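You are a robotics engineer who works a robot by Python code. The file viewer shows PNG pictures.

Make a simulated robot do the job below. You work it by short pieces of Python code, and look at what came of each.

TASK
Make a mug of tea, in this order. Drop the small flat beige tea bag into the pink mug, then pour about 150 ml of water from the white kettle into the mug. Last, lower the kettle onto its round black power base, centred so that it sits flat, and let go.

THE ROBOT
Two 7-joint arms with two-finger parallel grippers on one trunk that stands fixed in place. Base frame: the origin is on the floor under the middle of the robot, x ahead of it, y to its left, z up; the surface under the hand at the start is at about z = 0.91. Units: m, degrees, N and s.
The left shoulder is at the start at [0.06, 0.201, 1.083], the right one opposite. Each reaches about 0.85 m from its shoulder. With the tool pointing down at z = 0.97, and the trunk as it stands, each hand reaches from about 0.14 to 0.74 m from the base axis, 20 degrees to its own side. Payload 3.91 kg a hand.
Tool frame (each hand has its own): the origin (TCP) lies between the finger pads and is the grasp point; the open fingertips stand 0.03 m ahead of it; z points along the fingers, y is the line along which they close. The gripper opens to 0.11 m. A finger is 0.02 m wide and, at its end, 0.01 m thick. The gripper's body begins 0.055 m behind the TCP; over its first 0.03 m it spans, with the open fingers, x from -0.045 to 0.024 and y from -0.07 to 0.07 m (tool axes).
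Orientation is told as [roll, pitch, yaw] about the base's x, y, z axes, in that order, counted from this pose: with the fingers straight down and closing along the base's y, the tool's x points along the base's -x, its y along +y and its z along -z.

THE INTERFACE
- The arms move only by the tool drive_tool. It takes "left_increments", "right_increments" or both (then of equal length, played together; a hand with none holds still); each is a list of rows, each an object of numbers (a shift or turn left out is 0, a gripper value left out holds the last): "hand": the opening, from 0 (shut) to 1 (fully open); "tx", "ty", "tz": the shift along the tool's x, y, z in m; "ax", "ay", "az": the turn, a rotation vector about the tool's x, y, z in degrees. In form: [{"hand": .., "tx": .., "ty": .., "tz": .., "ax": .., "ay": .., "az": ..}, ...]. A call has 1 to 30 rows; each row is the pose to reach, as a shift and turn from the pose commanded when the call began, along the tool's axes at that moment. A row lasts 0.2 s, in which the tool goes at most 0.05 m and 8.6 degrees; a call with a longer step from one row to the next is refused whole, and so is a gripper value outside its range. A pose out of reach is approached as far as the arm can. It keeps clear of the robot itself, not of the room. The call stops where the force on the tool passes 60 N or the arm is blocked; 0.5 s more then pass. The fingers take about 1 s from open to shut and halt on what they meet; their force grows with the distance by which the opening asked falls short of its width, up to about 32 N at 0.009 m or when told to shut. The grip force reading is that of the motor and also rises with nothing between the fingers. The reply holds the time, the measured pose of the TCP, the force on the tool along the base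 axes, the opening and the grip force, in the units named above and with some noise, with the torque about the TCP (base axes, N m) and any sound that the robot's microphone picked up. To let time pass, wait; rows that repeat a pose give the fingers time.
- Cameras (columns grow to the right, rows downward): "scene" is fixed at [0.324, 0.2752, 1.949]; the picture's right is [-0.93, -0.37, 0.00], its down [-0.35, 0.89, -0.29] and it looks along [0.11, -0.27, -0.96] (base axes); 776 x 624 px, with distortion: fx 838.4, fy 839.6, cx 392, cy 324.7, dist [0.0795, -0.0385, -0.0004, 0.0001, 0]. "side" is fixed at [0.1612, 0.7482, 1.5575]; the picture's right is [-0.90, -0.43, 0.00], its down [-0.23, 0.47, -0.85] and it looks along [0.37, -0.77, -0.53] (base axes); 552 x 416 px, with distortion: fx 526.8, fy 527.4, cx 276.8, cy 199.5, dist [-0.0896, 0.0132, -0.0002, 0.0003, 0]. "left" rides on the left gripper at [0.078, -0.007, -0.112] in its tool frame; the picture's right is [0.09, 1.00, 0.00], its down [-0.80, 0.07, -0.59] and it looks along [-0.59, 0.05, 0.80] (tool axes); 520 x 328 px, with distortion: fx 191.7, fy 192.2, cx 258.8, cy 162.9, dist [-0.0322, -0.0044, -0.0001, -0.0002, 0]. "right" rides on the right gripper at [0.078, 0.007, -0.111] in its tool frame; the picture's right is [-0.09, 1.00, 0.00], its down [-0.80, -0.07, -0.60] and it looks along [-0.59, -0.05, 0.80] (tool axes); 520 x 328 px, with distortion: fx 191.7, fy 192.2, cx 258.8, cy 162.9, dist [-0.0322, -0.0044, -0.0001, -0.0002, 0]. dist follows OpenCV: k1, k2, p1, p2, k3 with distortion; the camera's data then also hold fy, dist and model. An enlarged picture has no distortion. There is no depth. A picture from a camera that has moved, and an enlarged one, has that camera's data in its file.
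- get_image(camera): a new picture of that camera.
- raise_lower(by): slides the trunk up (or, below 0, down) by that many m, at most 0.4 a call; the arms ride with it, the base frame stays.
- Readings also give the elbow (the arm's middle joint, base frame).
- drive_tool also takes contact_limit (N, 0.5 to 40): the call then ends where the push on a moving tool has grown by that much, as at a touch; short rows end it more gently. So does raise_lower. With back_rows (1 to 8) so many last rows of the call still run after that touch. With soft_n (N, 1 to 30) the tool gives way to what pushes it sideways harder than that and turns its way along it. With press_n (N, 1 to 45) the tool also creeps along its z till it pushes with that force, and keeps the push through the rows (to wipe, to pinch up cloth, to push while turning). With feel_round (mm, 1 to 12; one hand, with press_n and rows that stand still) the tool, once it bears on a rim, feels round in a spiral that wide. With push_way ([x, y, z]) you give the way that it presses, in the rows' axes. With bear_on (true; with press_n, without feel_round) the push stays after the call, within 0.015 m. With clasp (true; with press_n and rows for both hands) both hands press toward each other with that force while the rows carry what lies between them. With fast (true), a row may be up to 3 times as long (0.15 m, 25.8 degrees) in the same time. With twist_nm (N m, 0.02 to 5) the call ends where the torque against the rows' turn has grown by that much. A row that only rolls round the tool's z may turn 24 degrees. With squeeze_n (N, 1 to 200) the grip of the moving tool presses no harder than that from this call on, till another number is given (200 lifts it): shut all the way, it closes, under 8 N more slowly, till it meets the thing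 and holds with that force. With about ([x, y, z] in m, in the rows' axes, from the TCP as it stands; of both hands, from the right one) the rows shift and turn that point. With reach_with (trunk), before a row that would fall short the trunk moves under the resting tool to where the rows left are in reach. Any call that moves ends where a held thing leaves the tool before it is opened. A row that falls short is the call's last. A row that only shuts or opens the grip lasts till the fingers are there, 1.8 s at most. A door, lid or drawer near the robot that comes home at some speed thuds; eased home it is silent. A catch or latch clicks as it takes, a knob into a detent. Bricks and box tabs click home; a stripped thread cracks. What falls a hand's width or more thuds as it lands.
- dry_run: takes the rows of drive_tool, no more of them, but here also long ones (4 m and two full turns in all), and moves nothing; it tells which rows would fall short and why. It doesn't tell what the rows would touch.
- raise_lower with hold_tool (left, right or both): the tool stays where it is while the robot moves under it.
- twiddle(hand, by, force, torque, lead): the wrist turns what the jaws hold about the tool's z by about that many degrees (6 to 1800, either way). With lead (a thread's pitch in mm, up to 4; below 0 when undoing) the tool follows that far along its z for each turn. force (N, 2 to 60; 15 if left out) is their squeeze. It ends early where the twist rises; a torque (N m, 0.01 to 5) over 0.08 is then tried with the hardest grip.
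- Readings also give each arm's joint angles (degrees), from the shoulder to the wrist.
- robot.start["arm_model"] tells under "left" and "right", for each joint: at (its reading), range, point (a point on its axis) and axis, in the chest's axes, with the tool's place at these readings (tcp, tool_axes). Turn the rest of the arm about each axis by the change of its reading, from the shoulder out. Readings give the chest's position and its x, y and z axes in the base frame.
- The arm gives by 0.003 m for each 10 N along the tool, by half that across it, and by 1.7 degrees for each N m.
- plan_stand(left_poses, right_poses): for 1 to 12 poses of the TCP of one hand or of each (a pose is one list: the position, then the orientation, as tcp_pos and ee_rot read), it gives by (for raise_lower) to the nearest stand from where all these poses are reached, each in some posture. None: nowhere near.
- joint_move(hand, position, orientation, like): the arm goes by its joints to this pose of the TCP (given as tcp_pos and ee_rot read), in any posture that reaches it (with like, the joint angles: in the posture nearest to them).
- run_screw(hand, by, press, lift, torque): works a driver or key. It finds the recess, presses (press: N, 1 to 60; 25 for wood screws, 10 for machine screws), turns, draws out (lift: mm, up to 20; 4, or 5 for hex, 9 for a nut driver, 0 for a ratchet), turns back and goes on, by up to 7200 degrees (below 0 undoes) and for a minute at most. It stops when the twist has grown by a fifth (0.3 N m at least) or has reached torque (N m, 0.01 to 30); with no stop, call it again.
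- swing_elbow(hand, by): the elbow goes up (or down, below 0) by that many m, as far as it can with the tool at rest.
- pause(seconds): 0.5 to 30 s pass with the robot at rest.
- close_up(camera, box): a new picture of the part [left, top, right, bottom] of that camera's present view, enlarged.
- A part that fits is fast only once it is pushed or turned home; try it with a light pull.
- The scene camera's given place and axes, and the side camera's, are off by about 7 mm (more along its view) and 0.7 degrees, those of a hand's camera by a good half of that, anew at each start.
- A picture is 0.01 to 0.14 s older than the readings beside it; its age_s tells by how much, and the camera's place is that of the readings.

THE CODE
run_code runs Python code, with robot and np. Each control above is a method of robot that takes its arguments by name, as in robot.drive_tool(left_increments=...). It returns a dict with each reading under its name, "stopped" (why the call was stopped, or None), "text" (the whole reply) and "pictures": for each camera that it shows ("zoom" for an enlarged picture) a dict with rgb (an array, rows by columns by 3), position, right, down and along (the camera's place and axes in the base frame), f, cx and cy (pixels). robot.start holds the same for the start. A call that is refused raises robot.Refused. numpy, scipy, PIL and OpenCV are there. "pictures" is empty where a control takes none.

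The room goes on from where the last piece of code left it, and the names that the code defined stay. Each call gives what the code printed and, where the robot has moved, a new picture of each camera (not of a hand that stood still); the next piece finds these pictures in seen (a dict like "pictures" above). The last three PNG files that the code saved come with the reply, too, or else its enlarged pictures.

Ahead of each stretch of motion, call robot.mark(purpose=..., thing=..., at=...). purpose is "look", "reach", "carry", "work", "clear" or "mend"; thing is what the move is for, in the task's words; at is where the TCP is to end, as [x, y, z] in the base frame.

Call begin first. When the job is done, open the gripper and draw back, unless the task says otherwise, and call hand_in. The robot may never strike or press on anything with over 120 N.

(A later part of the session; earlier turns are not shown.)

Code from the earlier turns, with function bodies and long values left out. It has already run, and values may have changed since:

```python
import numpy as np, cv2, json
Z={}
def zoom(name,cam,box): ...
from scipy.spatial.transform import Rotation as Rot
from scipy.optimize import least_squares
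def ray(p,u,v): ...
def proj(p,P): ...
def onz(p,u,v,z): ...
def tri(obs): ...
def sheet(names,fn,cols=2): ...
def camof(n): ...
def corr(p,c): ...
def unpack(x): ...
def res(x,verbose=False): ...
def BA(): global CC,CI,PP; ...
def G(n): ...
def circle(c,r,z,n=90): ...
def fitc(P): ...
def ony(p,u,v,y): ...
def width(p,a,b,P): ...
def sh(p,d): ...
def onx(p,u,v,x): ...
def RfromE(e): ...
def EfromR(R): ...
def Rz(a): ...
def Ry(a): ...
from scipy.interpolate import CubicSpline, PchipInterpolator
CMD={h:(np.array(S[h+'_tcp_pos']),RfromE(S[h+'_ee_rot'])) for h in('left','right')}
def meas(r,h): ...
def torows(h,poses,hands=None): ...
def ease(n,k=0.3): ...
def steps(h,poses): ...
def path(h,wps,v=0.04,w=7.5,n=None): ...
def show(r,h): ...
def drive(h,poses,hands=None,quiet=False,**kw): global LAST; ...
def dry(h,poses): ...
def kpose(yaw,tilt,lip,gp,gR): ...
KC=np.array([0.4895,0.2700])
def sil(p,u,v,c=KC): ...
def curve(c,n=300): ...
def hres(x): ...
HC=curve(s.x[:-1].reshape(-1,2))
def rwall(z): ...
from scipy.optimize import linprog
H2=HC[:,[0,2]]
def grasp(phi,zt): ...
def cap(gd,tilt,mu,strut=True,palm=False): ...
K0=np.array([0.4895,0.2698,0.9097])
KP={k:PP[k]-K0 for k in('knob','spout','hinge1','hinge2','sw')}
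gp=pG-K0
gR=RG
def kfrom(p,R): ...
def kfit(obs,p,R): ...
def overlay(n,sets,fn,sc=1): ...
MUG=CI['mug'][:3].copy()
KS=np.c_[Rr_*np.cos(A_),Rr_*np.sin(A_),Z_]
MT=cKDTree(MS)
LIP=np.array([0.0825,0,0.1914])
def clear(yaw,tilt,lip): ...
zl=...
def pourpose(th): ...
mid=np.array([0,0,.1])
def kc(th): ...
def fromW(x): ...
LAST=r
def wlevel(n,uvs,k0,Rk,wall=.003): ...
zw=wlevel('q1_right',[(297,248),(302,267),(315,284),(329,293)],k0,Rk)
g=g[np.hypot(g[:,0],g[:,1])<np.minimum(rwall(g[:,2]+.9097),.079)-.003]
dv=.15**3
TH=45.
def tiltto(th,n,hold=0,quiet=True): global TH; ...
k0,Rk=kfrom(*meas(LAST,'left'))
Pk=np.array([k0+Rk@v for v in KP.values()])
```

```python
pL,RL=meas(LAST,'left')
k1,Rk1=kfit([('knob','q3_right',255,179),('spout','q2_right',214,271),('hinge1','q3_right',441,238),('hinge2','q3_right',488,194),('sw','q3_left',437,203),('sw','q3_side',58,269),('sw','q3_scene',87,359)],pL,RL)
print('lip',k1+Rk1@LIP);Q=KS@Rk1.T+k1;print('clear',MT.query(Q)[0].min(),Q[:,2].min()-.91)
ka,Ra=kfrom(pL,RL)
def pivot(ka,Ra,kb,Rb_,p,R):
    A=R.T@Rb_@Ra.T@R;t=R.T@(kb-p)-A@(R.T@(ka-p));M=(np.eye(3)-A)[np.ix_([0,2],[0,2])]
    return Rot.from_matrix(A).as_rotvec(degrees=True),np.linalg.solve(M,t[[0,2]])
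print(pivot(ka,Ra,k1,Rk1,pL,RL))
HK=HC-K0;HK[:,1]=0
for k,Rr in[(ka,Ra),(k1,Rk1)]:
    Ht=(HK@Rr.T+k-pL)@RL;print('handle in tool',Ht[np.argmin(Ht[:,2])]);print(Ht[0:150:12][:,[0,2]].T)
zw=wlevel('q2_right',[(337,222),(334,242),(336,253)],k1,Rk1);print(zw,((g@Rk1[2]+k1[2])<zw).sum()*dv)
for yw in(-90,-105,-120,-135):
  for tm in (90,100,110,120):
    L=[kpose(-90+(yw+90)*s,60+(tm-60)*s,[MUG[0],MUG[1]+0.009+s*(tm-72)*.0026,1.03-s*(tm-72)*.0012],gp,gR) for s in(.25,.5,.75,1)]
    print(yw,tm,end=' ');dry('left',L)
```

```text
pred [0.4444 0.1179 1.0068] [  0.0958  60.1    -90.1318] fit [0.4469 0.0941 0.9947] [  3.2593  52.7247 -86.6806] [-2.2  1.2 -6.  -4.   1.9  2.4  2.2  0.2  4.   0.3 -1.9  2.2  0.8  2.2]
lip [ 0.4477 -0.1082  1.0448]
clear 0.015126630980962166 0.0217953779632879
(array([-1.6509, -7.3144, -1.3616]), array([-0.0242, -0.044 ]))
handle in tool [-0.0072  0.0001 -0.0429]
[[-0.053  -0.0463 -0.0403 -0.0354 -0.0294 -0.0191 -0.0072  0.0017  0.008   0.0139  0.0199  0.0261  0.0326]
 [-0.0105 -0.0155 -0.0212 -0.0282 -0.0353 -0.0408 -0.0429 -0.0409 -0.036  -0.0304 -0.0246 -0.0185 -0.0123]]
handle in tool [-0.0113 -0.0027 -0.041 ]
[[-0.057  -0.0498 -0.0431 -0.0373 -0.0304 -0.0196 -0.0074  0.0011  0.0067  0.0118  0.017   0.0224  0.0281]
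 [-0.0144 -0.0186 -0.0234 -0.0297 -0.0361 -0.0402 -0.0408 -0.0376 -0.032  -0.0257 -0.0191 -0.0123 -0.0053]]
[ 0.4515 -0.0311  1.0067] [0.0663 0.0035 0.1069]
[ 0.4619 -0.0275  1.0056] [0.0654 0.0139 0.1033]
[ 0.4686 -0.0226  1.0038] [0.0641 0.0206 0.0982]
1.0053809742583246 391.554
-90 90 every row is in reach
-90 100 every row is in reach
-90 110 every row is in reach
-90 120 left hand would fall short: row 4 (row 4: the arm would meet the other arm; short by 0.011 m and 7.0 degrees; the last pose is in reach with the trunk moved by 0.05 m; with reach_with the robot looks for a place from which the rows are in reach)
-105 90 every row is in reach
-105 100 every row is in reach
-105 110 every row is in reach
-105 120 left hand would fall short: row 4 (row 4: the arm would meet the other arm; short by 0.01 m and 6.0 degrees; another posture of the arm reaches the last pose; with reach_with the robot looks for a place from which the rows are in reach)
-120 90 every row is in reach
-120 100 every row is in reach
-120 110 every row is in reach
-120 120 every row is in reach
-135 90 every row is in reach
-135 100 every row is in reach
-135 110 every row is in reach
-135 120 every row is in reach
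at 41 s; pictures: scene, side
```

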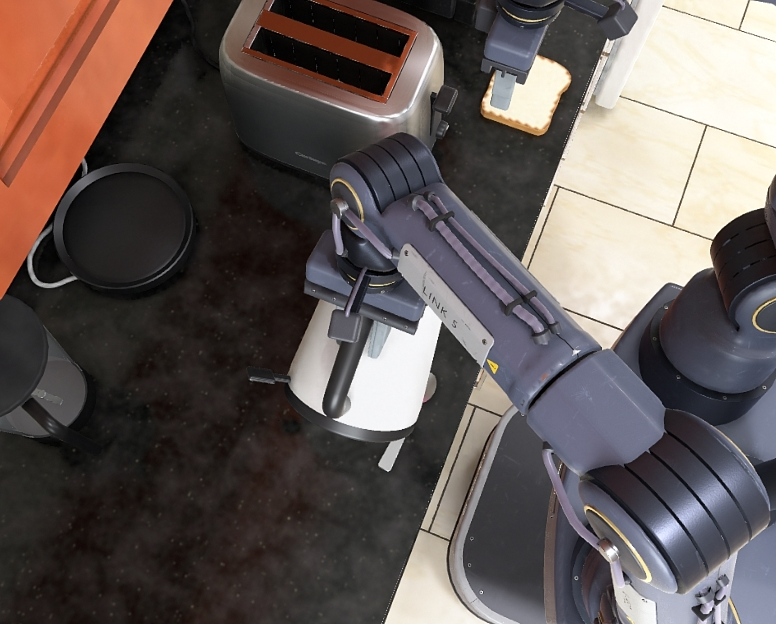

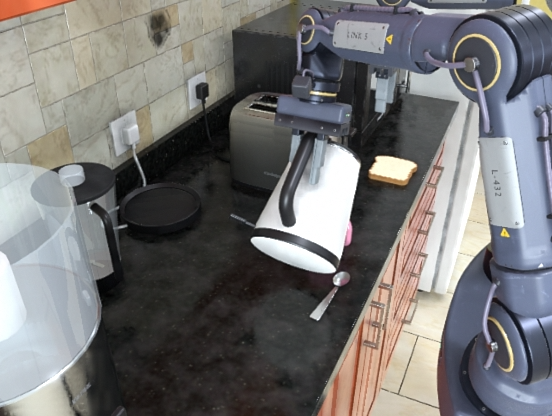

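```python
def grasp2(phi,zt,off=0.0035):
    d=np.array([np.cos(np.radians(phi)),-np.sin(np.radians(phi))]);n=np.array([-d[1],d[0]])
    c=np.array([KC[0]-np.sqrt(rwall(zt)**2-.012**2)+off,zt]);tcp=c-0.0095*n-.03*d
    a=(H2-tcp)@d;b=(H2-tcp)@n
    idx=np.where((abs(b)<.01)&(a>-.045)&(a<.03))[0]
    segs=np.split(idx,np.where(np.diff(idx)>1)[0]+1)
    cp=[H2[sg[int(f*(len(sg)-1))]] for sg in segs for f in (0,.33,.67,1)]
    dx=np.maximum(a+.055,0);dy=np.maximum(abs(b)-.023,0)*np.sign(b);dd=np.hypot(dx,dy);j=dd.argmin()
    nn=(dx[j]*d+dy[j]*n)/max(dd[j],1e-9)
    return dict(tcp=tcp,c=c-[.002,0],cp=cp,gap=dd[j]-.012,pn=nn,pc=H2[j]-nn*.012,d=d)
def comof(tilt,vol):
    h=g@Ry(tilt)[2];k=int(vol/dv);w=g[np.argpartition(h,k)[:k]].mean(0)[[0,2]]
    md=.87;return (md*np.array([-.024,.068])+vol/1000*w)/(md+vol/1000)+K0[[0,2]]
def cap2(gd,tilt,com,mu,strut=True,palm=True):
    gv=np.array([np.sin(np.radians(tilt)),-np.cos(np.radians(tilt))]);cols=[];grp=[]
    def w(p,f): return [f[0],f[1],(p[0]-.4)*f[1]-(p[1]-1)*f[0]]
    for i,p in enumerate(gd['cp']):
        for t in np.linspace(0,2*np.pi,24,endpoint=False): cols.append(w(p,[np.cos(t),np.sin(t)]));grp.append(i)
    for p,n in ([(gd['c'],np.array([.994,-.108]))] if strut else [])+([(gd['pc'],gd['pn'])] if palm else []):
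        for sg in(1,-1): cols.append(w(p,n+sg*mu*np.array([-n[1],n[0]])));grp.append(-1)
    cols.append(w(com,gv));grp.append(-2);grp=np.array(grp);k=len(gd['cp'])
    return -linprog(-(grp==-2).astype(float),A_ub=[(grp==i)*1. for i in range(k)],b_ub=[64*mu/k]*k,A_eq=np.array(cols).T,b_eq=[0,0,0],bounds=(0,500)).fun
C0,C53,C80=comof(0,450),comof(53,450),comof(80,330)
gd=grasp2(47.2,1.0285);print(gd['tcp'],gd['gap'])
for mu in(.4,.5,.6,.8,1):print(mu,'present grip: upright %.1f, 53deg %.1f, 80deg with palm %.1f'%(cap2(gd,0,C0,mu,True,False),cap2(gd,53,C53,mu,True,False),cap2(gd,80,C80,mu)))
for phi in(28,30,32,34,36,38,40,42,44):
    zts=[z for z in np.arange(.985,1.04,.0005) if grasp2(phi,z)['gap']>0.0003]
    gd=grasp2(phi,zts[0]);m=np.mean(gd['cp'],0);v=gd['c']-m
    print(phi,round(zts[0],4),gd['tcp'],'pinch',m,'gap %.4f itf %.4f'%(gd['gap'],np.linalg.norm(v)-v@[.994,-.108]),[(mu,round(cap2(gd,0,C0,mu,True,False),1),round(cap2(gd,80,C80,mu,False,False),1),round(cap2(gd,80,C80,mu,False,True),1)) for mu in(.5,.7,1)])
```

```text
[0.3986 1.0441] 0.00025731956094464034
0.4 present grip: upright 14.0, 53deg 11.2, 80deg with palm 3.9
0.5 present grip: upright 19.1, 53deg 14.0, 80deg with palm 5.1
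0.6 present grip: upright 24.9, 53deg 16.7, 80deg with palm 6.4
0.8 present grip: upright 38.1, 53deg 22.5, 80deg with palm 9.1
1 present grip: upright 53.6, 53deg 33.2, 80deg with palm 11.9
28 0.985 [0.3902 0.9907] pinch [0.3645 1.0047] gap 0.0025 itf 0.0016 [(0.5, 11.7, 18.5, 26.5), (0.7, 20.2, 25.8, 37.5), (1, 36.3, 36.9, 54.4)]
30 0.985 [0.3904 0.9918] pinch [0.3646 1.007 ] gap 0.0007 itf 0.0022 [(0.5, 12.4, 16.3, 25.2), (0.7, 21.2, 22.8, 35.7), (1, 37.8, 32.6, 51.7)]
32 1.026 [0.3952 1.0338] pinch [0.3677 1.0514] gap 0.0004 itf 0.0031 [(0.5, 13.8, 4.1, 11.4), (0.7, 23.7, 5.8, 16.4), (1, 41.8, 8.3, 23.9)]
34 1.027 [0.3956 1.0359] pinch [0.3679 1.0549] gap 0.0004 itf 0.0039 [(0.5, 14.5, 3.8, 10.2), (0.7, 24.8, 5.4, 14.8), (1, 43.5, 7.7, 21.7)]
36 1.028 [0.396  1.0379] pinch [0.3681 1.0583] gap 0.0005 itf 0.0048 [(0.5, 15.2, 3.8, 9.2), (0.7, 25.8, 5.3, 13.3), (1, 45.1, 7.5, 19.6)]
38 1.0285 [0.3964 1.0395] pinch [0.3685 1.0617] gap 0.0005 itf 0.0059 [(0.5, 16.1, 3.5, 8.1), (0.7, 26.9, 5.0, 11.8), (1, 47.0, 7.1, 17.5)]
40 1.0285 [0.3968 1.0405] pinch [0.3688 1.0637] gap 0.0004 itf 0.0068 [(0.5, 16.6, 3.4, 7.6), (0.7, 27.7, 4.8, 11.1), (1, 48.3, 6.9, 16.5)]
42 1.029 [0.3973 1.042 ] pinch [0.3694 1.0667] gap 0.0005 itf 0.0080 [(0.5, 17.4, 3.3, 6.7), (0.7, 28.7, 4.6, 9.9), (1, 49.9, 6.5, 14.7)]
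44 1.029 [0.3978 1.043 ] pinch [0.37  1.069] gap 0.0005 itf 0.0092 [(0.5, 18.0, 3.1, 5.9), (0.7, 29.7, 4.3, 8.8), (1, 51.5, 6.2, 13.2)]
at 41 s; pictures: none, as the robot has not moved
```

```python
pL,RL=meas(LAST,'left');relk=RL.T@(k1-pL);relR=RL.T@Rk1
SET=np.array([0.505,0.075,0.9097]);YW=-72
W=np.array([[*kc(60),-90,60],[*(kc(45)+[0.006,0.012,0.012]),-88,45],[0.485,0.068,1.058,-79,22],[*(SET+mid+[0,0,0.014]),YW,0]])
fW=PchipInterpolator([0,.25,.62,1],W)
P6=[fromW(x) for x in fW(np.clip(ease(22,.25),0,1))];print(steps('left',P6))
for p,R in P6[::2]+[P6[-1]]:
    k,Rk_=kfrom(p,R);Q=KS@Rk_.T+k;Q2=KS@(R@relR).T+p+R@relk
    print('tcp',p,'wrist',p-.205*R[:,2],'clr',round(MT.query(Q)[0].min(),3),round(Q[:,2].min()-.91,3),'| slipped',round(MT.query(Q2)[0].min(),3),round(Q2[:,2].min()-.91,3))
gd=grasp2(30,0.981);print(gd)
gp2=np.array([gd['tcp'][0],K0[1],gd['tcp'][1]])-K0;gR2=RfromE([0,-60,0])
L=P6[1::3]+[P6[-1],(SET+Rz(YW)@gp2,Rz(YW)@gR2)]+[kpose(YW,t,[*(MUG[:2]-.009*Rz(YW)[:2,0]),float(zl(t))],gp2,gR2) for t in(30,45,60,75,88,45)]+[kpose(-20,0,np.array([0.822,-0.03,0.95])+Rz(-20)@LIP,gp2,gR2)]
dry('left',L)
for t in (30,40,45,50,55,60,65,70,75,80,85):print(t,np.round(clear(YW,t,np.array([*(MUG[:2]-.009*Rz(YW)[:2,0]),float(zl(t))])),3),end=' ')
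```

```text
(np.float64(0.01175910788757318), np.float64(4.172123702691672))
tcp [0.4459 0.0484 1.1529] wrist [ 0.4461 -0.0111  1.3491] clr 0.019 0.029 | slipped 0.017 0.022
tcp [0.4462 0.0553 1.1562] wrist [0.4465 0.0048 1.3549] clr 0.027 0.031 | slipped 0.022 0.026
tcp [0.4477 0.069  1.1606] wrist [0.4483 0.0369 1.3631] clr 0.041 0.034 | slipped 0.032 0.032
tcp [0.4507 0.0876 1.1597] wrist [0.4511 0.0815 1.3646] clr 0.053 0.035 | slipped 0.041 0.037
tcp [0.4571 0.1065 1.1514] wrist [0.4556 0.1273 1.3553] clr 0.059 0.032 | slipped 0.047 0.039
tcp [0.4655 0.1243 1.1386] wrist [0.4591 0.1715 1.338 ] clr 0.065 0.028 | slipped 0.052 0.039
tcp [0.4713 0.138  1.1237] wrist [0.4576 0.2097 1.3152] clr 0.069 0.026 | slipped 0.055 0.04
tcp [0.4742 0.148  1.1062] wrist [0.4519 0.2417 1.2871] clr 0.069 0.023 | slipped 0.055 0.041
tcp [0.4761 0.1558 1.085 ] wrist [0.4443 0.2692 1.2529] clr 0.069 0.019 | slipped 0.052 0.04
tcp [0.4768 0.1598 1.068 ] wrist [0.4379 0.2858 1.225 ] clr 0.065 0.016 | slipped 0.049 0.027
tcp [0.4769 0.1611 1.0591] wrist [0.4344 0.2929 1.2103] clr 0.063 0.014 | slipped 0.048 0.019
tcp [0.4769 0.1612 1.058 ] wrist [0.434  0.2938 1.2084] clr 0.063 0.014 | slipped 0.048 0.018
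{'tcp': array([0.39  , 0.9878]), 'c': array([0.4187, 0.981 ]), 'cp': [array([0.3651, 1.0136]), array([0.3646, 1.0072]), array([0.364 , 0.9993]), array([0.3637, 0.9922])], 'gap': np.float64(0.0009514852770718292), 'pn': array([ 0.9992, -0.0409]), 'pc': array([0.3548, 1.0352]), 'd': array([ 0.866, -0.5  ])}
every row is in reach
30 [0.02  0.031] 40 [0.027 0.026] 45 [0.027 0.023] 50 [0.027 0.023] 55 [0.023 0.023] 60 [0.018 0.028] 65 [0.017 0.039] 70 [0.017 0.052] 75 [0.017 0.066] 80 [0.018 0.08 ] 85 [0.019 0.095]
at 41 s; pictures: scene, side
```

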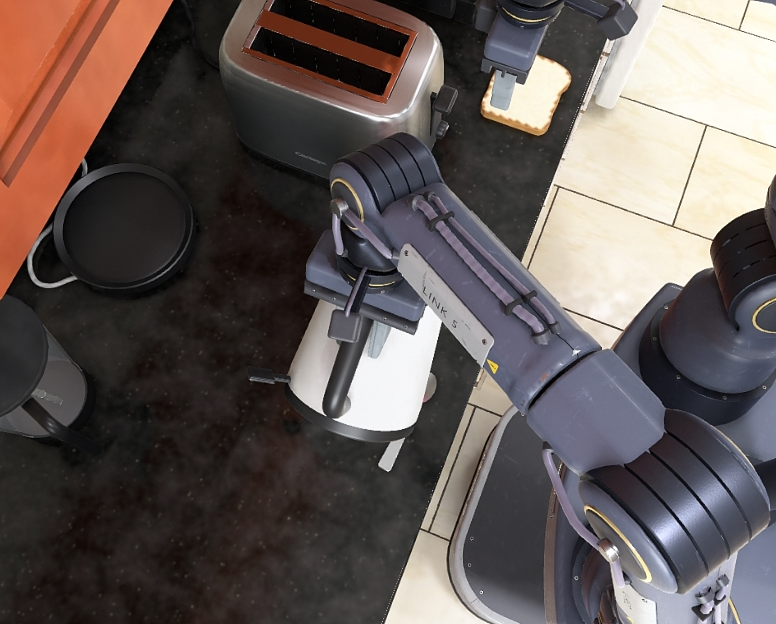

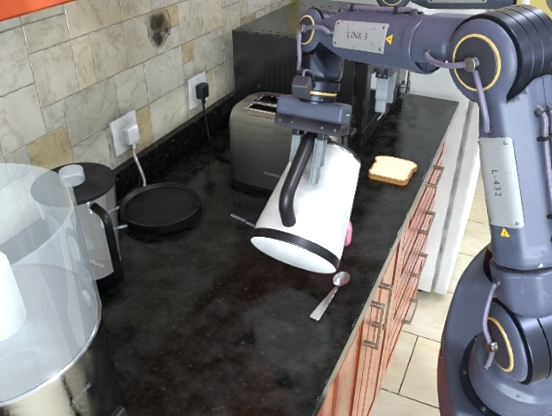

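```python
robot.mark(purpose='mend',thing='white kettle',at=list(map(float,P6[-1][0]-[0,0,.014])))
r=drive('left',P6)
zoom('u1_left','left',[160,0,380,139]);zoom('u1_side','side',[180,140,420,321]);zoom('u1_scene','scene',[150,270,420,487])
k0,Rk=kfrom(*meas(LAST,'left'));Pk=np.array([k0+Rk@v for v in KP.values()]);print(k0)
overlay('u1_left',[(Pk,(0,255,0))],'a.png');overlay('u1_side',[(Pk,(0,255,0))],'b.png');overlay('u1_scene',[(Pk,(0,255,0))],'c.png')
```

```text
t 46.4 stopped None left [0.4756, 0.1613, 1.0575] [-0.1, -42.1, -72.2] F [0.4, 0.7, -13.4] T [0.96, 0.26, 0.01] open 0.0236 32.2 q [-9.3, 20.0, -19.7, 103.4, 36.2, 54.0, -104.1] elbow [0.1732, 0.2914, 1.3903] chest [0.0024, 0.0005, 1.0828]
[0.5028 0.0765 0.9221]
at 46 s; pictures: scene, left, side, a.png, b.png, c.png
```

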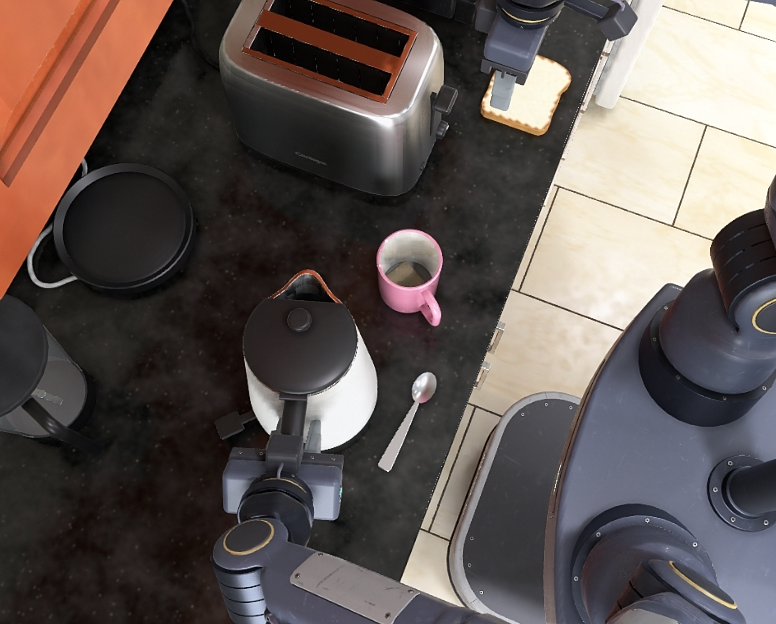

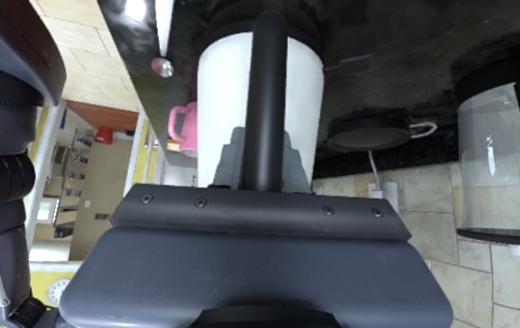

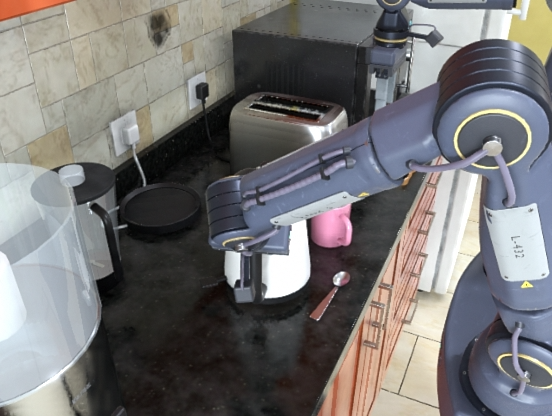

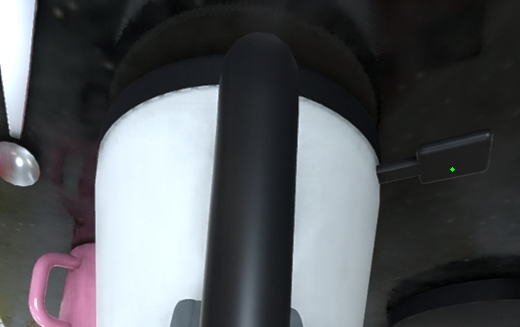

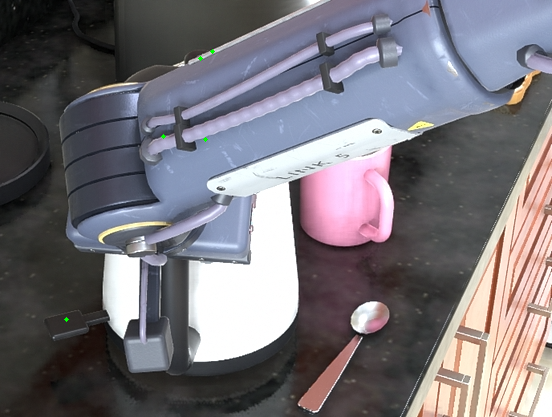

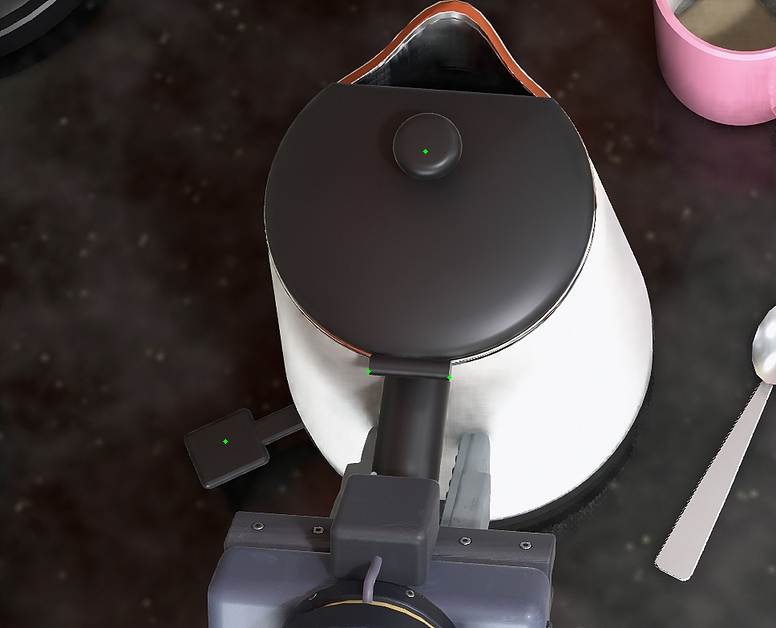

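```python
pL,RL=meas(LAST,'left')
k1,Rk1=kfit([('knob','u1_scene',428,145),('spout','u1_scene',452,-1),('hinge1','u1_scene',370,364),('hinge2','u1_scene',451,369),('sw','u1_left',456,158),('sw','u1_side',66,323),('sw','u1_scene',226,447)],pL,RL)
p0=CMD['left'][0].copy();Rl=Rz(YW)@RfromE([0,-45.0,0])
P=[(p0-[0,0,d],Rz(YW)@RfromE([0,-42.8-2.2*min(1,d/.006),0])) for d in [.002,.004,.0065,.009,.011,.0125,.014,.0155,.017,.0185,.02,.0215]]
r=drive('left',P,contact_limit=9)
```

```text
pred [0.5028 0.0765 0.9221] [ -0.0371   0.7    -72.234 ] fit [0.5023 0.0794 0.9165] [  0.0574   2.5423 -72.1383] [ 0.1  0.3 -0.  -0.4  0.3 -0.3 -0.3  0.2 -1.4  0.6 -1.1  1.2 -0.7  0.5]
t 48.9 stopped stopped in row 10 (left hand): the force on the tool changed by as much as was asked; the commanded pose now lies on the row's line, as far along as the tool got left [0.4746, 0.1639, 1.0451] [0.0, -45.3, -72.2] F [0.3, -0.1, -6.2] T [0.67, 0.21, -0.01] open 0.0236 31.6 q [-5.7, 21.3, -18.3, 105.0, 41.2, 53.3, -110.6] elbow [0.1821, 0.3004, 1.3807] chest [0.002, 0.0003, 1.0828]
at 49 s; pictures: scene, left, side
```

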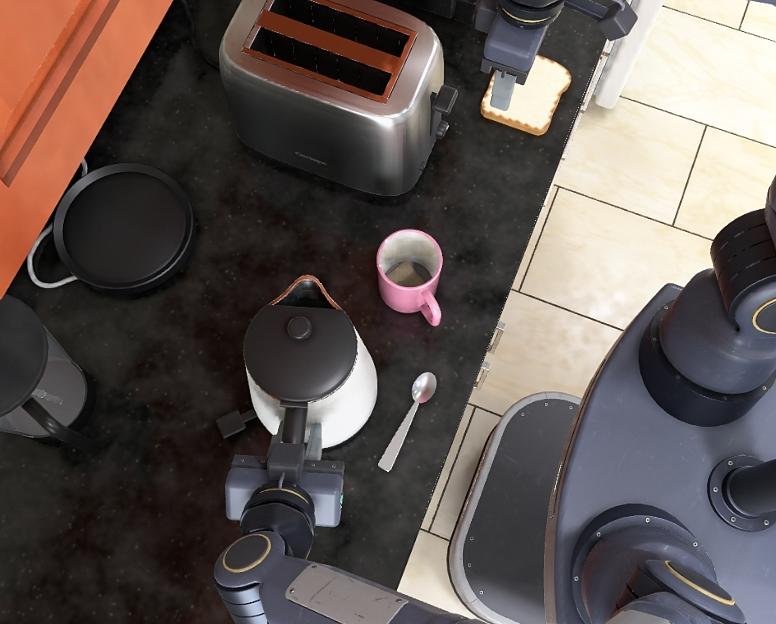

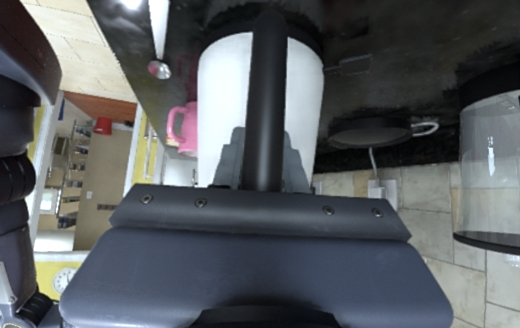

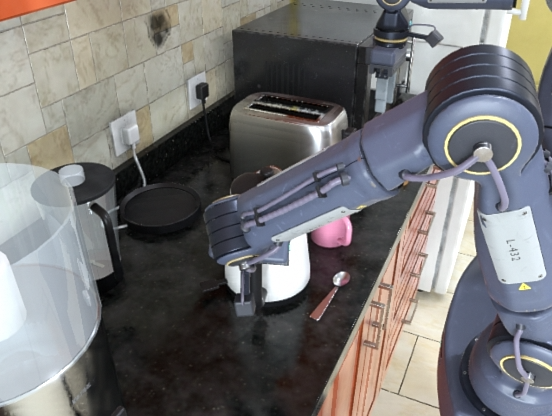

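```python
pC,RC=meas(LAST,'left');kS=pC+RC@(RL.T@(k1-pL));RS=RC@RL.T@Rk1;print(kS,Rot.from_matrix(RS).as_euler('xyz',degrees=True))
yS=Rot.from_matrix(RS).as_euler('xyz',degrees=True)[2];kS[2]=0.9097
def kp(x,z,phi): return kS+Rz(yS)@(np.array([x,K0[1],z])-K0),Rz(yS)@RfromE([0,phi-90,0])
def gaps(p,R):
    Ht=(HK@Rz(yS).T+kS-p)@R;gp_=np.hypot(np.maximum(Ht[:,2]+.055,0),np.maximum(abs(Ht[:,0])-.023,0)).min()-.012
    c=p+R@[-.0095,.017,.03];return round(gp_,4),round(np.linalg.norm((c-kS)[:2])-rwall(c[2])+.0025,4)
CMD['left']=(pC,Rl)
P7=path('left',[kp(.391,1.045,40),kp(.387,1.025,30.5),kp(.3845,0.988,30)],v=0.015,w=4)
print([gaps(*q) for q in P7])
if min(gaps(*q)[0] for q in P7)>0:
    robot.mark(purpose='mend',thing='white kettle',at=list(map(float,kp(.39,.988,30)[0])))
    r=drive('left',[CMD['left']],[0.32])
    r=drive('left',P7)
    zoom('u2_left','left',[160,0,380,139]);zoom('u2_scene','scene',[150,260,420,477]);zoom('u2_right','right',[370,50,520,200])
    Pk=np.array([kS+Rz(yS)@v for v in KP.values()])
    overlay('u2_left',[(Pk,(0,255,0))],'a.png');overlay('u2_right',[(Pk,(0,255,0))],'b.png');overlay('u2_scene',[(Pk,(0,255,0))],'c.png')
```

```text
[0.5039 0.0747 0.9091] [  0.1243  -0.6578 -72.068 ]
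[(np.float64(0.0038), np.float64(0.0031)), (np.float64(0.0052), np.float64(0.0043)), (np.float64(0.0072), np.float64(0.006)), (np.float64(0.0082), np.float64(0.007)), (np.float64(0.0068), np.float64(0.0071)), (np.float64(0.006), np.float64(0.007)), (np.float64(0.0061), np.float64(0.007)), (np.float64(0.0064), np.float64(0.0065)), (np.float64(0.0065), np.float64(0.006)), (np.float64(0.0065), np.float64(0.0056)), (np.float64(0.0064), np.float64(0.0054))]
t 51.2 stopped None left [0.4747, 0.1635, 1.0446] [-0.2, -44.9, -72.0] F [0.3, -0.3, -0.2] T [0.01, 0.0, -0.03] open 0.0361 0.1 q [-5.9, 21.5, -18.3, 104.8, 40.8, 53.3, -109.9] elbow [0.1809, 0.2995, 1.3826] chest [0.0008, 0.0005, 1.0837]
t 53.7 stopped None left [0.4731, 0.1728, 0.9888] [0.2, -60.3, -72.3] F [-0.9, 4.0, 2.5] T [-0.2, -0.05, 0.01] open 0.0361 0.1 q [10.4, 31.3, -12.2, 108.1, 60.7, 58.1, -138.1] elbow [0.2309, 0.332, 1.3459] chest [0.0013, 0.0015, 1.0843]
at 54 s; pictures: scene, left, side, a.png, b.png, c.png
```

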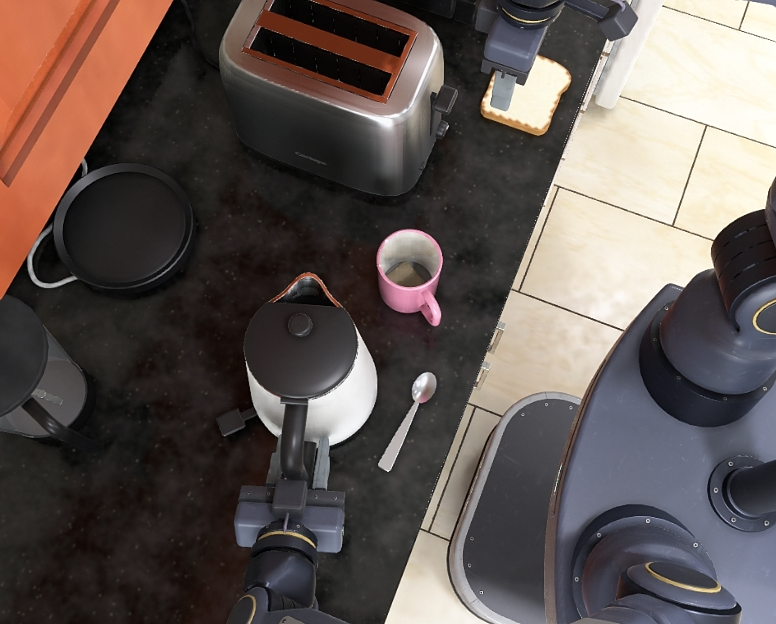

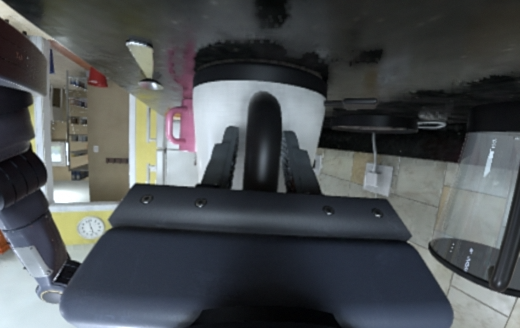

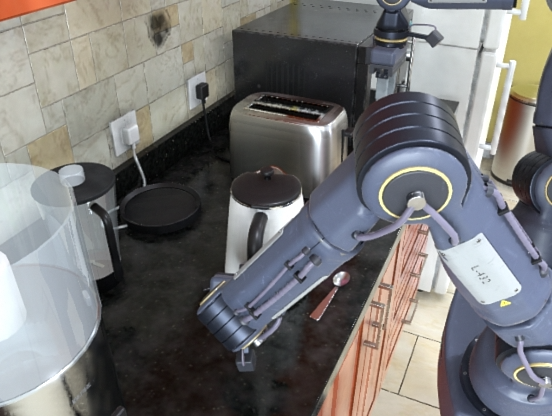

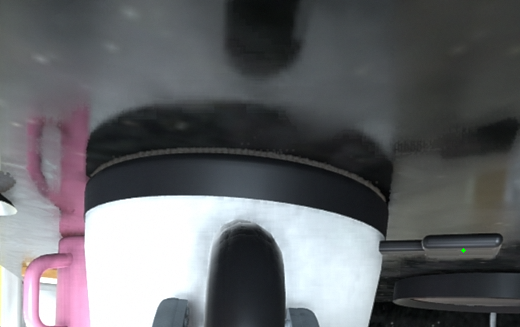

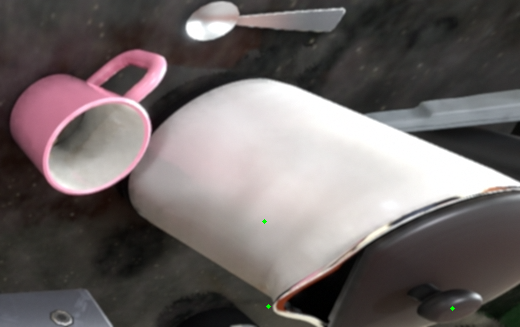

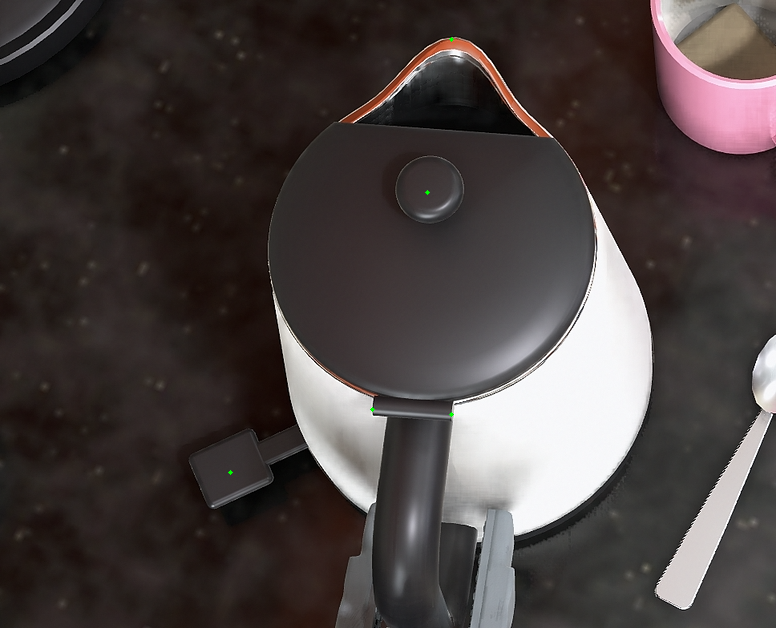

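```python
pU,RU=meas(LAST,'left')
zoom('u3_scene','scene',[215,400,375,529]);zoom('u3_right','right',[420,60,520,140])
pA=np.array([0.3703,0.2695,1.0725]);RA=RfromE([0,-43,-.2])
X,e=tri([(G('g1_side'),362,104),(G('g1_scene'),632,541)]);print('box corner',RA.T@(X-pA),e)
def kflat(obs,k,y):
    f=lambda x:np.concatenate([proj(G(n),np.array([x[0],x[1],k[2]])+Rz(x[2])@KP[kk])[0]-[u,v] for kk,n,u,v in obs])
    s=least_squares(f,[k[0],k[1],y],x_scale=[.001,.001,1]);print(s.x,s.fun.round(1));return np.array([s.x[0],s.x[1],k[2]]),s.x[2]
kS,yS=kflat([('knob','u2_scene',430,188),('spout','u2_scene',454,38),('hinge1','u2_scene',374,405),('hinge2','u2_scene',453,410),('sw','u2_scene',231,468)],kS,yS)
print('tcp in kettle',Rz(yS).T@(pU-kS)+K0)
Ht=(HK@Rz(yS).T+kS-pU)@RU;print(Ht[40:150:8][:,[0,1,2]].T)
for zb in(-.055,-.058,-.06,-.065,-.074):print(zb,np.hypot(np.maximum(Ht[:,2]-zb,0),np.maximum(-.045-Ht[:,0],0)).min()-.012)
```

```text
box corner [-0.0452  0.0155 -0.0622] [0.0001 0.0001]
[  0.5036   0.0732 -72.3038] [-0.   0.8 -0.1 -2.4 -0.6  0.5  0.   1.1  0.9 -0.1]
tcp in kettle [0.3854 0.271  0.9888]
[[-0.0959 -0.0932 -0.0884 -0.0816 -0.0743 -0.068  -0.0627 -0.0578 -0.053  -0.048  -0.043  -0.0379 -0.0326 -0.0272]
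 [-0.0011 -0.0011 -0.0011 -0.0011 -0.001  -0.001  -0.001  -0.0011 -0.0011 -0.0011 -0.0011 -0.0011 -0.0011 -0.0011]
 [-0.0348 -0.0406 -0.0462 -0.0512 -0.0545 -0.0555 -0.0545 -0.0525 -0.0501 -0.0476 -0.0451 -0.0425 -0.0399 -0.0372]]
-0.055 -0.004054567974150465
-0.058 -0.0013732989558795736
-0.06 0.00041396386547880304
-0.065 0.004890273460691964
-0.074 0.012966327156997626
at 54 s; pictures: 159_zoom.png, 160_zoom.png
```

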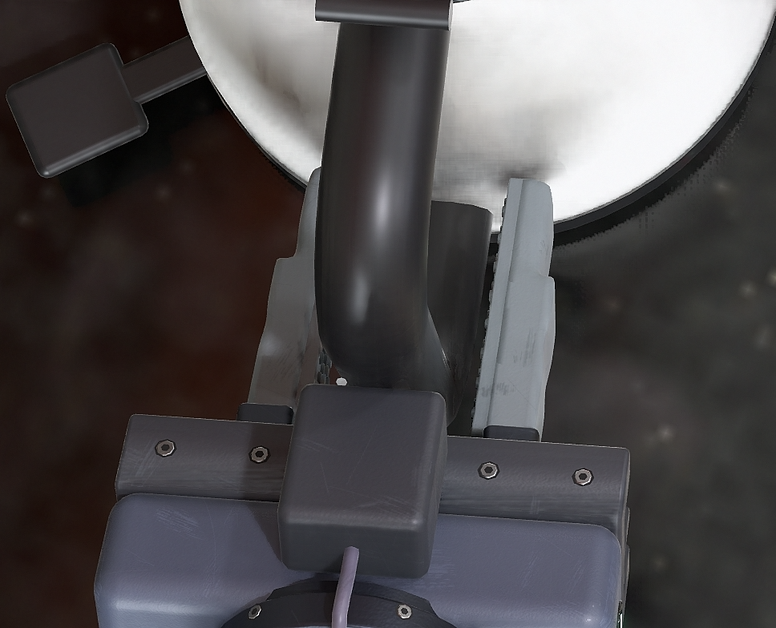

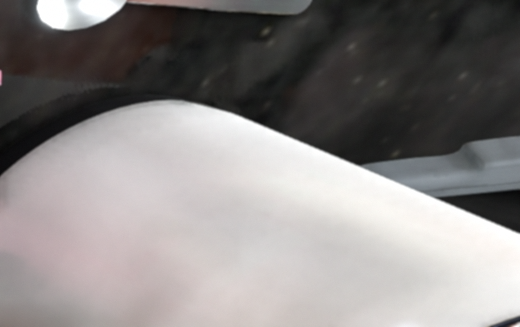

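```python
def grasp3(phi,zt,off=0.0035):
    gd=grasp2(phi,zt,off);d=gd['d'];n=np.array([-d[1],d[0]]);a=(H2-gd['tcp'])@d;b=(H2-gd['tcp'])@n
    dx=a+.0595;dy=b-.045;dd=np.where((dx<0)&(dy<0),np.maximum(dx,dy),np.hypot(np.maximum(dx,0),np.maximum(dy,0)));dd[b<.023]=1;j=dd.argmin()
    nn=np.maximum(dx[j],0)*d+np.maximum(dy[j],0)*n;nn/=max(np.linalg.norm(nn),1e-9)
    m=np.mean(gd['cp'],0)
    def play(gap,pc,pn): 
        lv=(pc-m)[1]*pn[0]-(pc-m)[0]*pn[1];return np.degrees(gap/max(lv,1e-4))
    gd['gap1']=gd['gap'];gd['gap2']=dd[j]-.012;p1=play(gd['gap1'],gd['pc'],gd['pn']);p2=play(gd['gap2'],H2[j]-nn*.012,nn)
    gd['play']=min(p1,p2);gd['gap']=min(gd['gap1'],gd['gap2'])
    if p2<p1: gd['pn']=nn;gd['pc']=H2[j]-nn*.012
    v=gd['c']-m;gd['itf']=np.linalg.norm(v)-v@[.994,-.108];gd['m']=m
    return gd
for zt_ in (.972,.98,.99,1.0,1.005,1.01,1.015,1.02,1.024,1.027):
    ph=max(p for p in np.arange(20,45,.25) if grasp3(p,zt_)['gap']>0.0002)
    gd=grasp3(ph,zt_)
    print(zt_,ph,gd['tcp'],'pinch',gd['m'],'gaps %.4f %.4f itf %.4f'%(gd['gap1'],gd['gap2'],gd['itf']),[(mu,round(cap2(gd,0,C0,mu,True,False),1),round(cap2(gd,80,C80,mu,False,False),1),round(cap2(gd,80,C80,mu,False,True),1)) for mu in(.5,.7,1)])
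```

```text
0.972 26.0 [0.3886 0.9766] pinch [0.3638 0.9886] gaps 0.0045 0.0004 itf 0.0010 [(0.5, 10.6, 18.4, 18.4), (0.7, 18.6, 25.8, 25.8), (1, 33.8, 36.8, 36.8)]
0.98 25.75 [0.3894 0.9845] pinch [0.364  0.9968] gaps 0.0045 0.0002 itf 0.0010 [(0.5, 10.8, 31.7, 31.7), (0.7, 18.9, 44.4, 44.4), (1, 34.3, 63.4, 63.4)]
0.99 25.25 [0.3905 0.9942] pinch [0.3646 1.0066] gaps 0.0044 0.0002 itf 0.0010 [(0.5, 10.9, 16.3, 27.4), (0.7, 19.0, 22.9, 38.6), (1, 34.7, 32.7, 55.7)]
1.0 25.0 [0.3916 1.0041] pinch [0.3654 1.0166] gaps 0.0040 0.0002 itf 0.0010 [(0.5, 11.0, 9.1, 23.8), (0.7, 19.2, 12.7, 33.8), (1, 35.1, 18.1, 48.4)]
1.005 25.5 [0.3922 1.0093] pinch [0.3659 1.0225] gaps 0.0033 0.0002 itf 0.0011 [(0.5, 11.3, 7.5, 21.8), (0.7, 19.7, 10.5, 31.0), (1, 35.8, 14.9, 44.5)]
1.01 27.5 [0.3929 1.0154] pinch [0.3664 1.0294] gaps 0.0014 0.0003 itf 0.0015 [(0.5, 11.9, 6.3, 19.5), (0.7, 20.7, 8.8, 27.7), (1, 37.3, 12.5, 40.1)]
1.015 28.75 [0.3936 1.0211] pinch [0.3668 1.0362] gaps 0.0002 0.0015 itf 0.0020 [(0.5, 12.5, 5.1, 15.1), (0.7, 21.6, 7.2, 21.4), (1, 38.6, 10.3, 30.9)]
1.02 29.0 [0.3942 1.0262] pinch [0.3672 1.0417] gaps 0.0002 0.0033 itf 0.0021 [(0.5, 12.7, 4.7, 13.7), (0.7, 21.9, 6.5, 19.5), (1, 39.2, 9.4, 28.3)]
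1.024 30.25 [0.3947 1.0309] pinch [0.3675 1.0471] gaps 0.0003 0.0045 itf 0.0024 [(0.5, 13.2, 4.3, 12.5), (0.7, 22.6, 6.0, 17.9), (1, 40.3, 8.6, 25.9)]
1.027 35.0 [0.3957 1.0364] pinch [0.3679 1.0559] gaps 0.0002 0.0050 itf 0.0042 [(0.5, 14.8, 3.9, 10.0), (0.7, 25.2, 5.5, 14.5), (1, 44.1, 7.8, 21.3)]
at 54 s; pictures: none, as the robot has not moved
```

```python
gd=grasp3(32,1.026);print(gd['tcp'],gd['gap1'],gd['gap2'],gd['itf'])
def gaps(p,R):
    Ht=(HK@Rz(yS).T+kS-p)@R;g1=np.hypot(np.maximum(Ht[:,2]+.055,0),np.maximum(abs(Ht[:,0])-.023,0)).min()-.012
    g2=np.hypot(np.maximum(Ht[:,2]+.0595,0),np.maximum(-.045-Ht[:,0],0)).min()-.012
    c=p+R@[-.0095,.012,.03];return np.round([g1,g2,np.linalg.norm((c-kS)[:2])-rwall(c[2])+.0035],4).tolist()
P8=path('left',[kp(.3845,1.005,28.5),kp(.3905,1.0335,32)],v=0.012,w=4)
print([gaps(*q) for q in P8])
robot.mark(purpose='mend',thing='white kettle',at=list(map(float,kp(.3952,1.0338,32)[0])))
r=drive('left',P8+[kp(x,1.0335,32) for x in(.392,.3935,.3945,.3955,.3965,.3975,.3985,.3995)],contact_limit=3)
pU,RU=meas(LAST,'left');print('tcp in kettle',Rz(yS).T@(pU-kS)+K0,gaps(pU,RU))
zoom('u4_scene','scene',[215,370,375,499]);zoom('u4_left','left',[160,60,380,199])
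```

```text
[0.3952 1.0338] 0.0003735923440040985 0.0048733795999080474 0.003079355542706788
[[0.0081, 0.0023, 0.007], [0.0086, 0.0033, 0.0072], [0.0079, 0.0044, 0.0071], [0.0058, 0.0066, 0.0063], [0.0043, 0.0082, 0.0051], [0.0043, 0.0087, 0.0046]]
t 54.6 stopped stopped in row 2 (left hand): the force on the tool changed by as much as was asked; the commanded pose now lies on the row's line, as far along as the tool got left [0.4731, 0.1724, 0.9887] [0.0, -60.4, -72.0] F [0.1, 1.1, 0.1] T [-0.13, -0.03, -0.03] open 0.0361 0.0 q [10.6, 31.3, -12.0, 108.1, 60.8, 58.2, -138.2] elbow [0.2345, 0.3298, 1.3422] chest [0.0015, 0.0012, 1.0843]
tcp in kettle [0.3858 0.2709 0.9887] [0.0055, -0.0003, 0.0046]
at 55 s; pictures: scene, side, 162_zoom.png, 163_zoom.png
```

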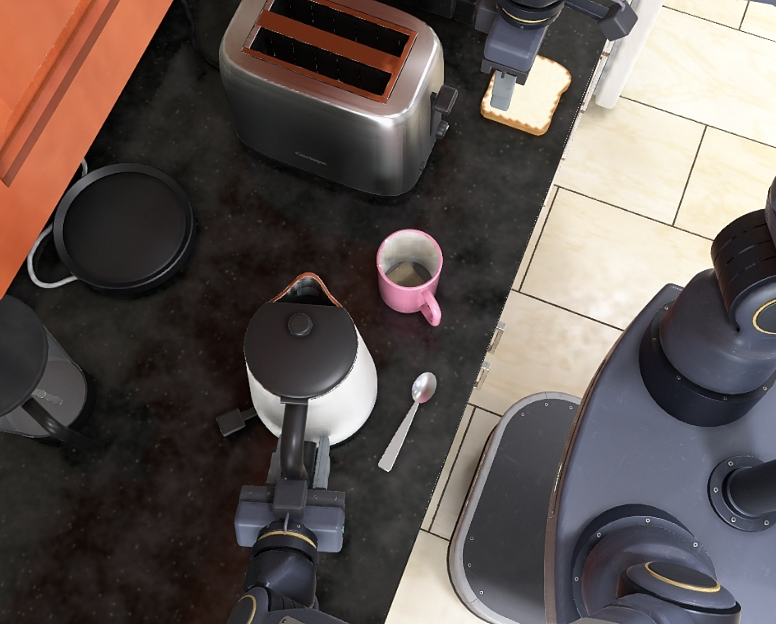

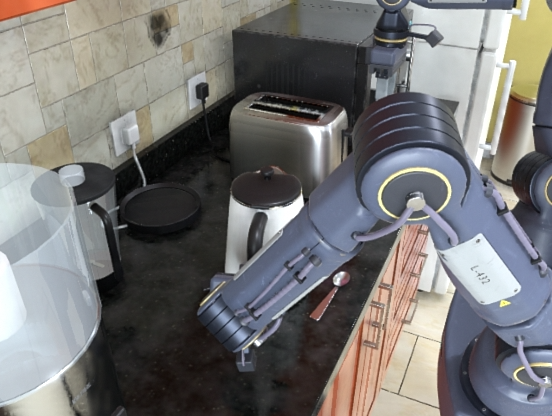

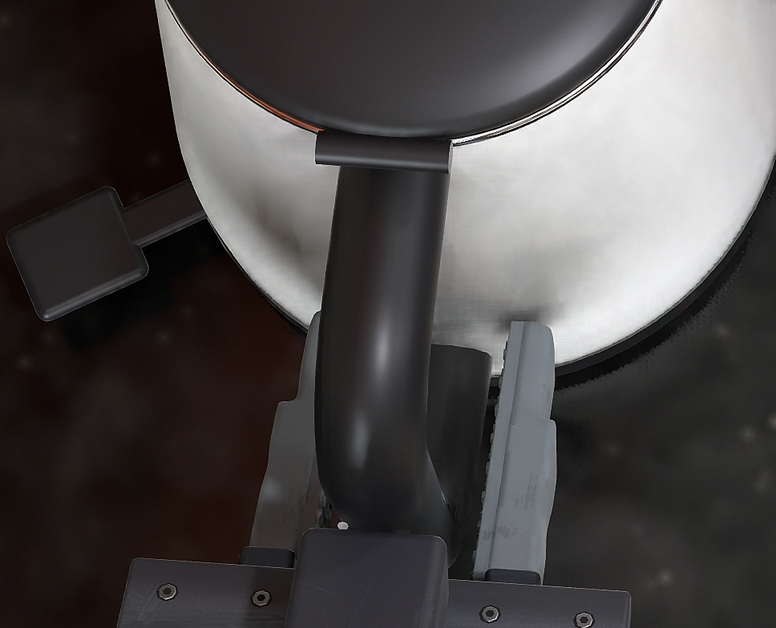

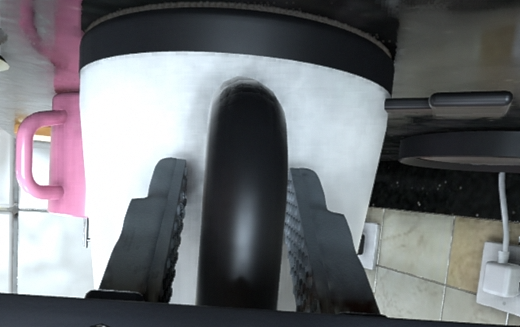

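```python
P8=path('left',[kp(.3825,0.994,28.8),kp(.385,1.015,29),kp(.390,1.0335,32)],v=0.012,w=4)
r=drive('left',P8)
pU,RU=meas(LAST,'left');print('tcp in kettle',Rz(yS).T@(pU-kS)+K0,gaps(pU,RU))
r=drive('left',[kp(x,1.0335,32) for x in(.3915,.393,.394,.395,.396,.397,.398,.399,.400)],contact_limit=3)
pU,RU=meas(LAST,'left');print('tcp in kettle',Rz(yS).T@(pU-kS)+K0,gaps(pU,RU))
zoom('u4_scene','scene',[150,260,420,477]);zoom('u4_left','left',[160,0,380,139]);zoom('u4_side','side',[200,170,330,268])
```

```text
t 56.2 stopped None left [0.4727, 0.1686, 1.0335] [-0.1, -58.1, -72.4] F [1.8, 0.4, 0.3] T [0.0, -0.01, 0.03] open 0.0361 0.0 q [6.0, 24.8, -12.7, 107.3, 55.1, 58.4, -127.7] elbow [0.2005, 0.3204, 1.366] chest [0.002, 0.0006, 1.083]
tcp in kettle [0.3893 0.2694 1.0335] [0.0055, 0.0098, 0.0057]
t 58.1 stopped stopped in row 7 (left hand): the force on the tool changed by as much as was asked; the commanded pose now lies on the row's line, as far along as the tool got left [0.4741, 0.1633, 1.0324] [-0.1, -58.1, -72.5] F [-0.4, 1.1, -0.7] T [-0.01, 0.0, 0.02] open 0.0357 0.1 q [5.6, 25.1, -12.3, 107.1, 55.4, 57.7, -127.3] elbow [0.2032, 0.3185, 1.3644] chest [0.002, 0.0008, 1.083]
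tcp in kettle [0.3947 0.2691 1.0324] [0.0001, 0.0045, 0.0001]
at 58 s; pictures: scene, left, side, 167_zoom.png, 168_zoom.png, 169_zoom.png
```

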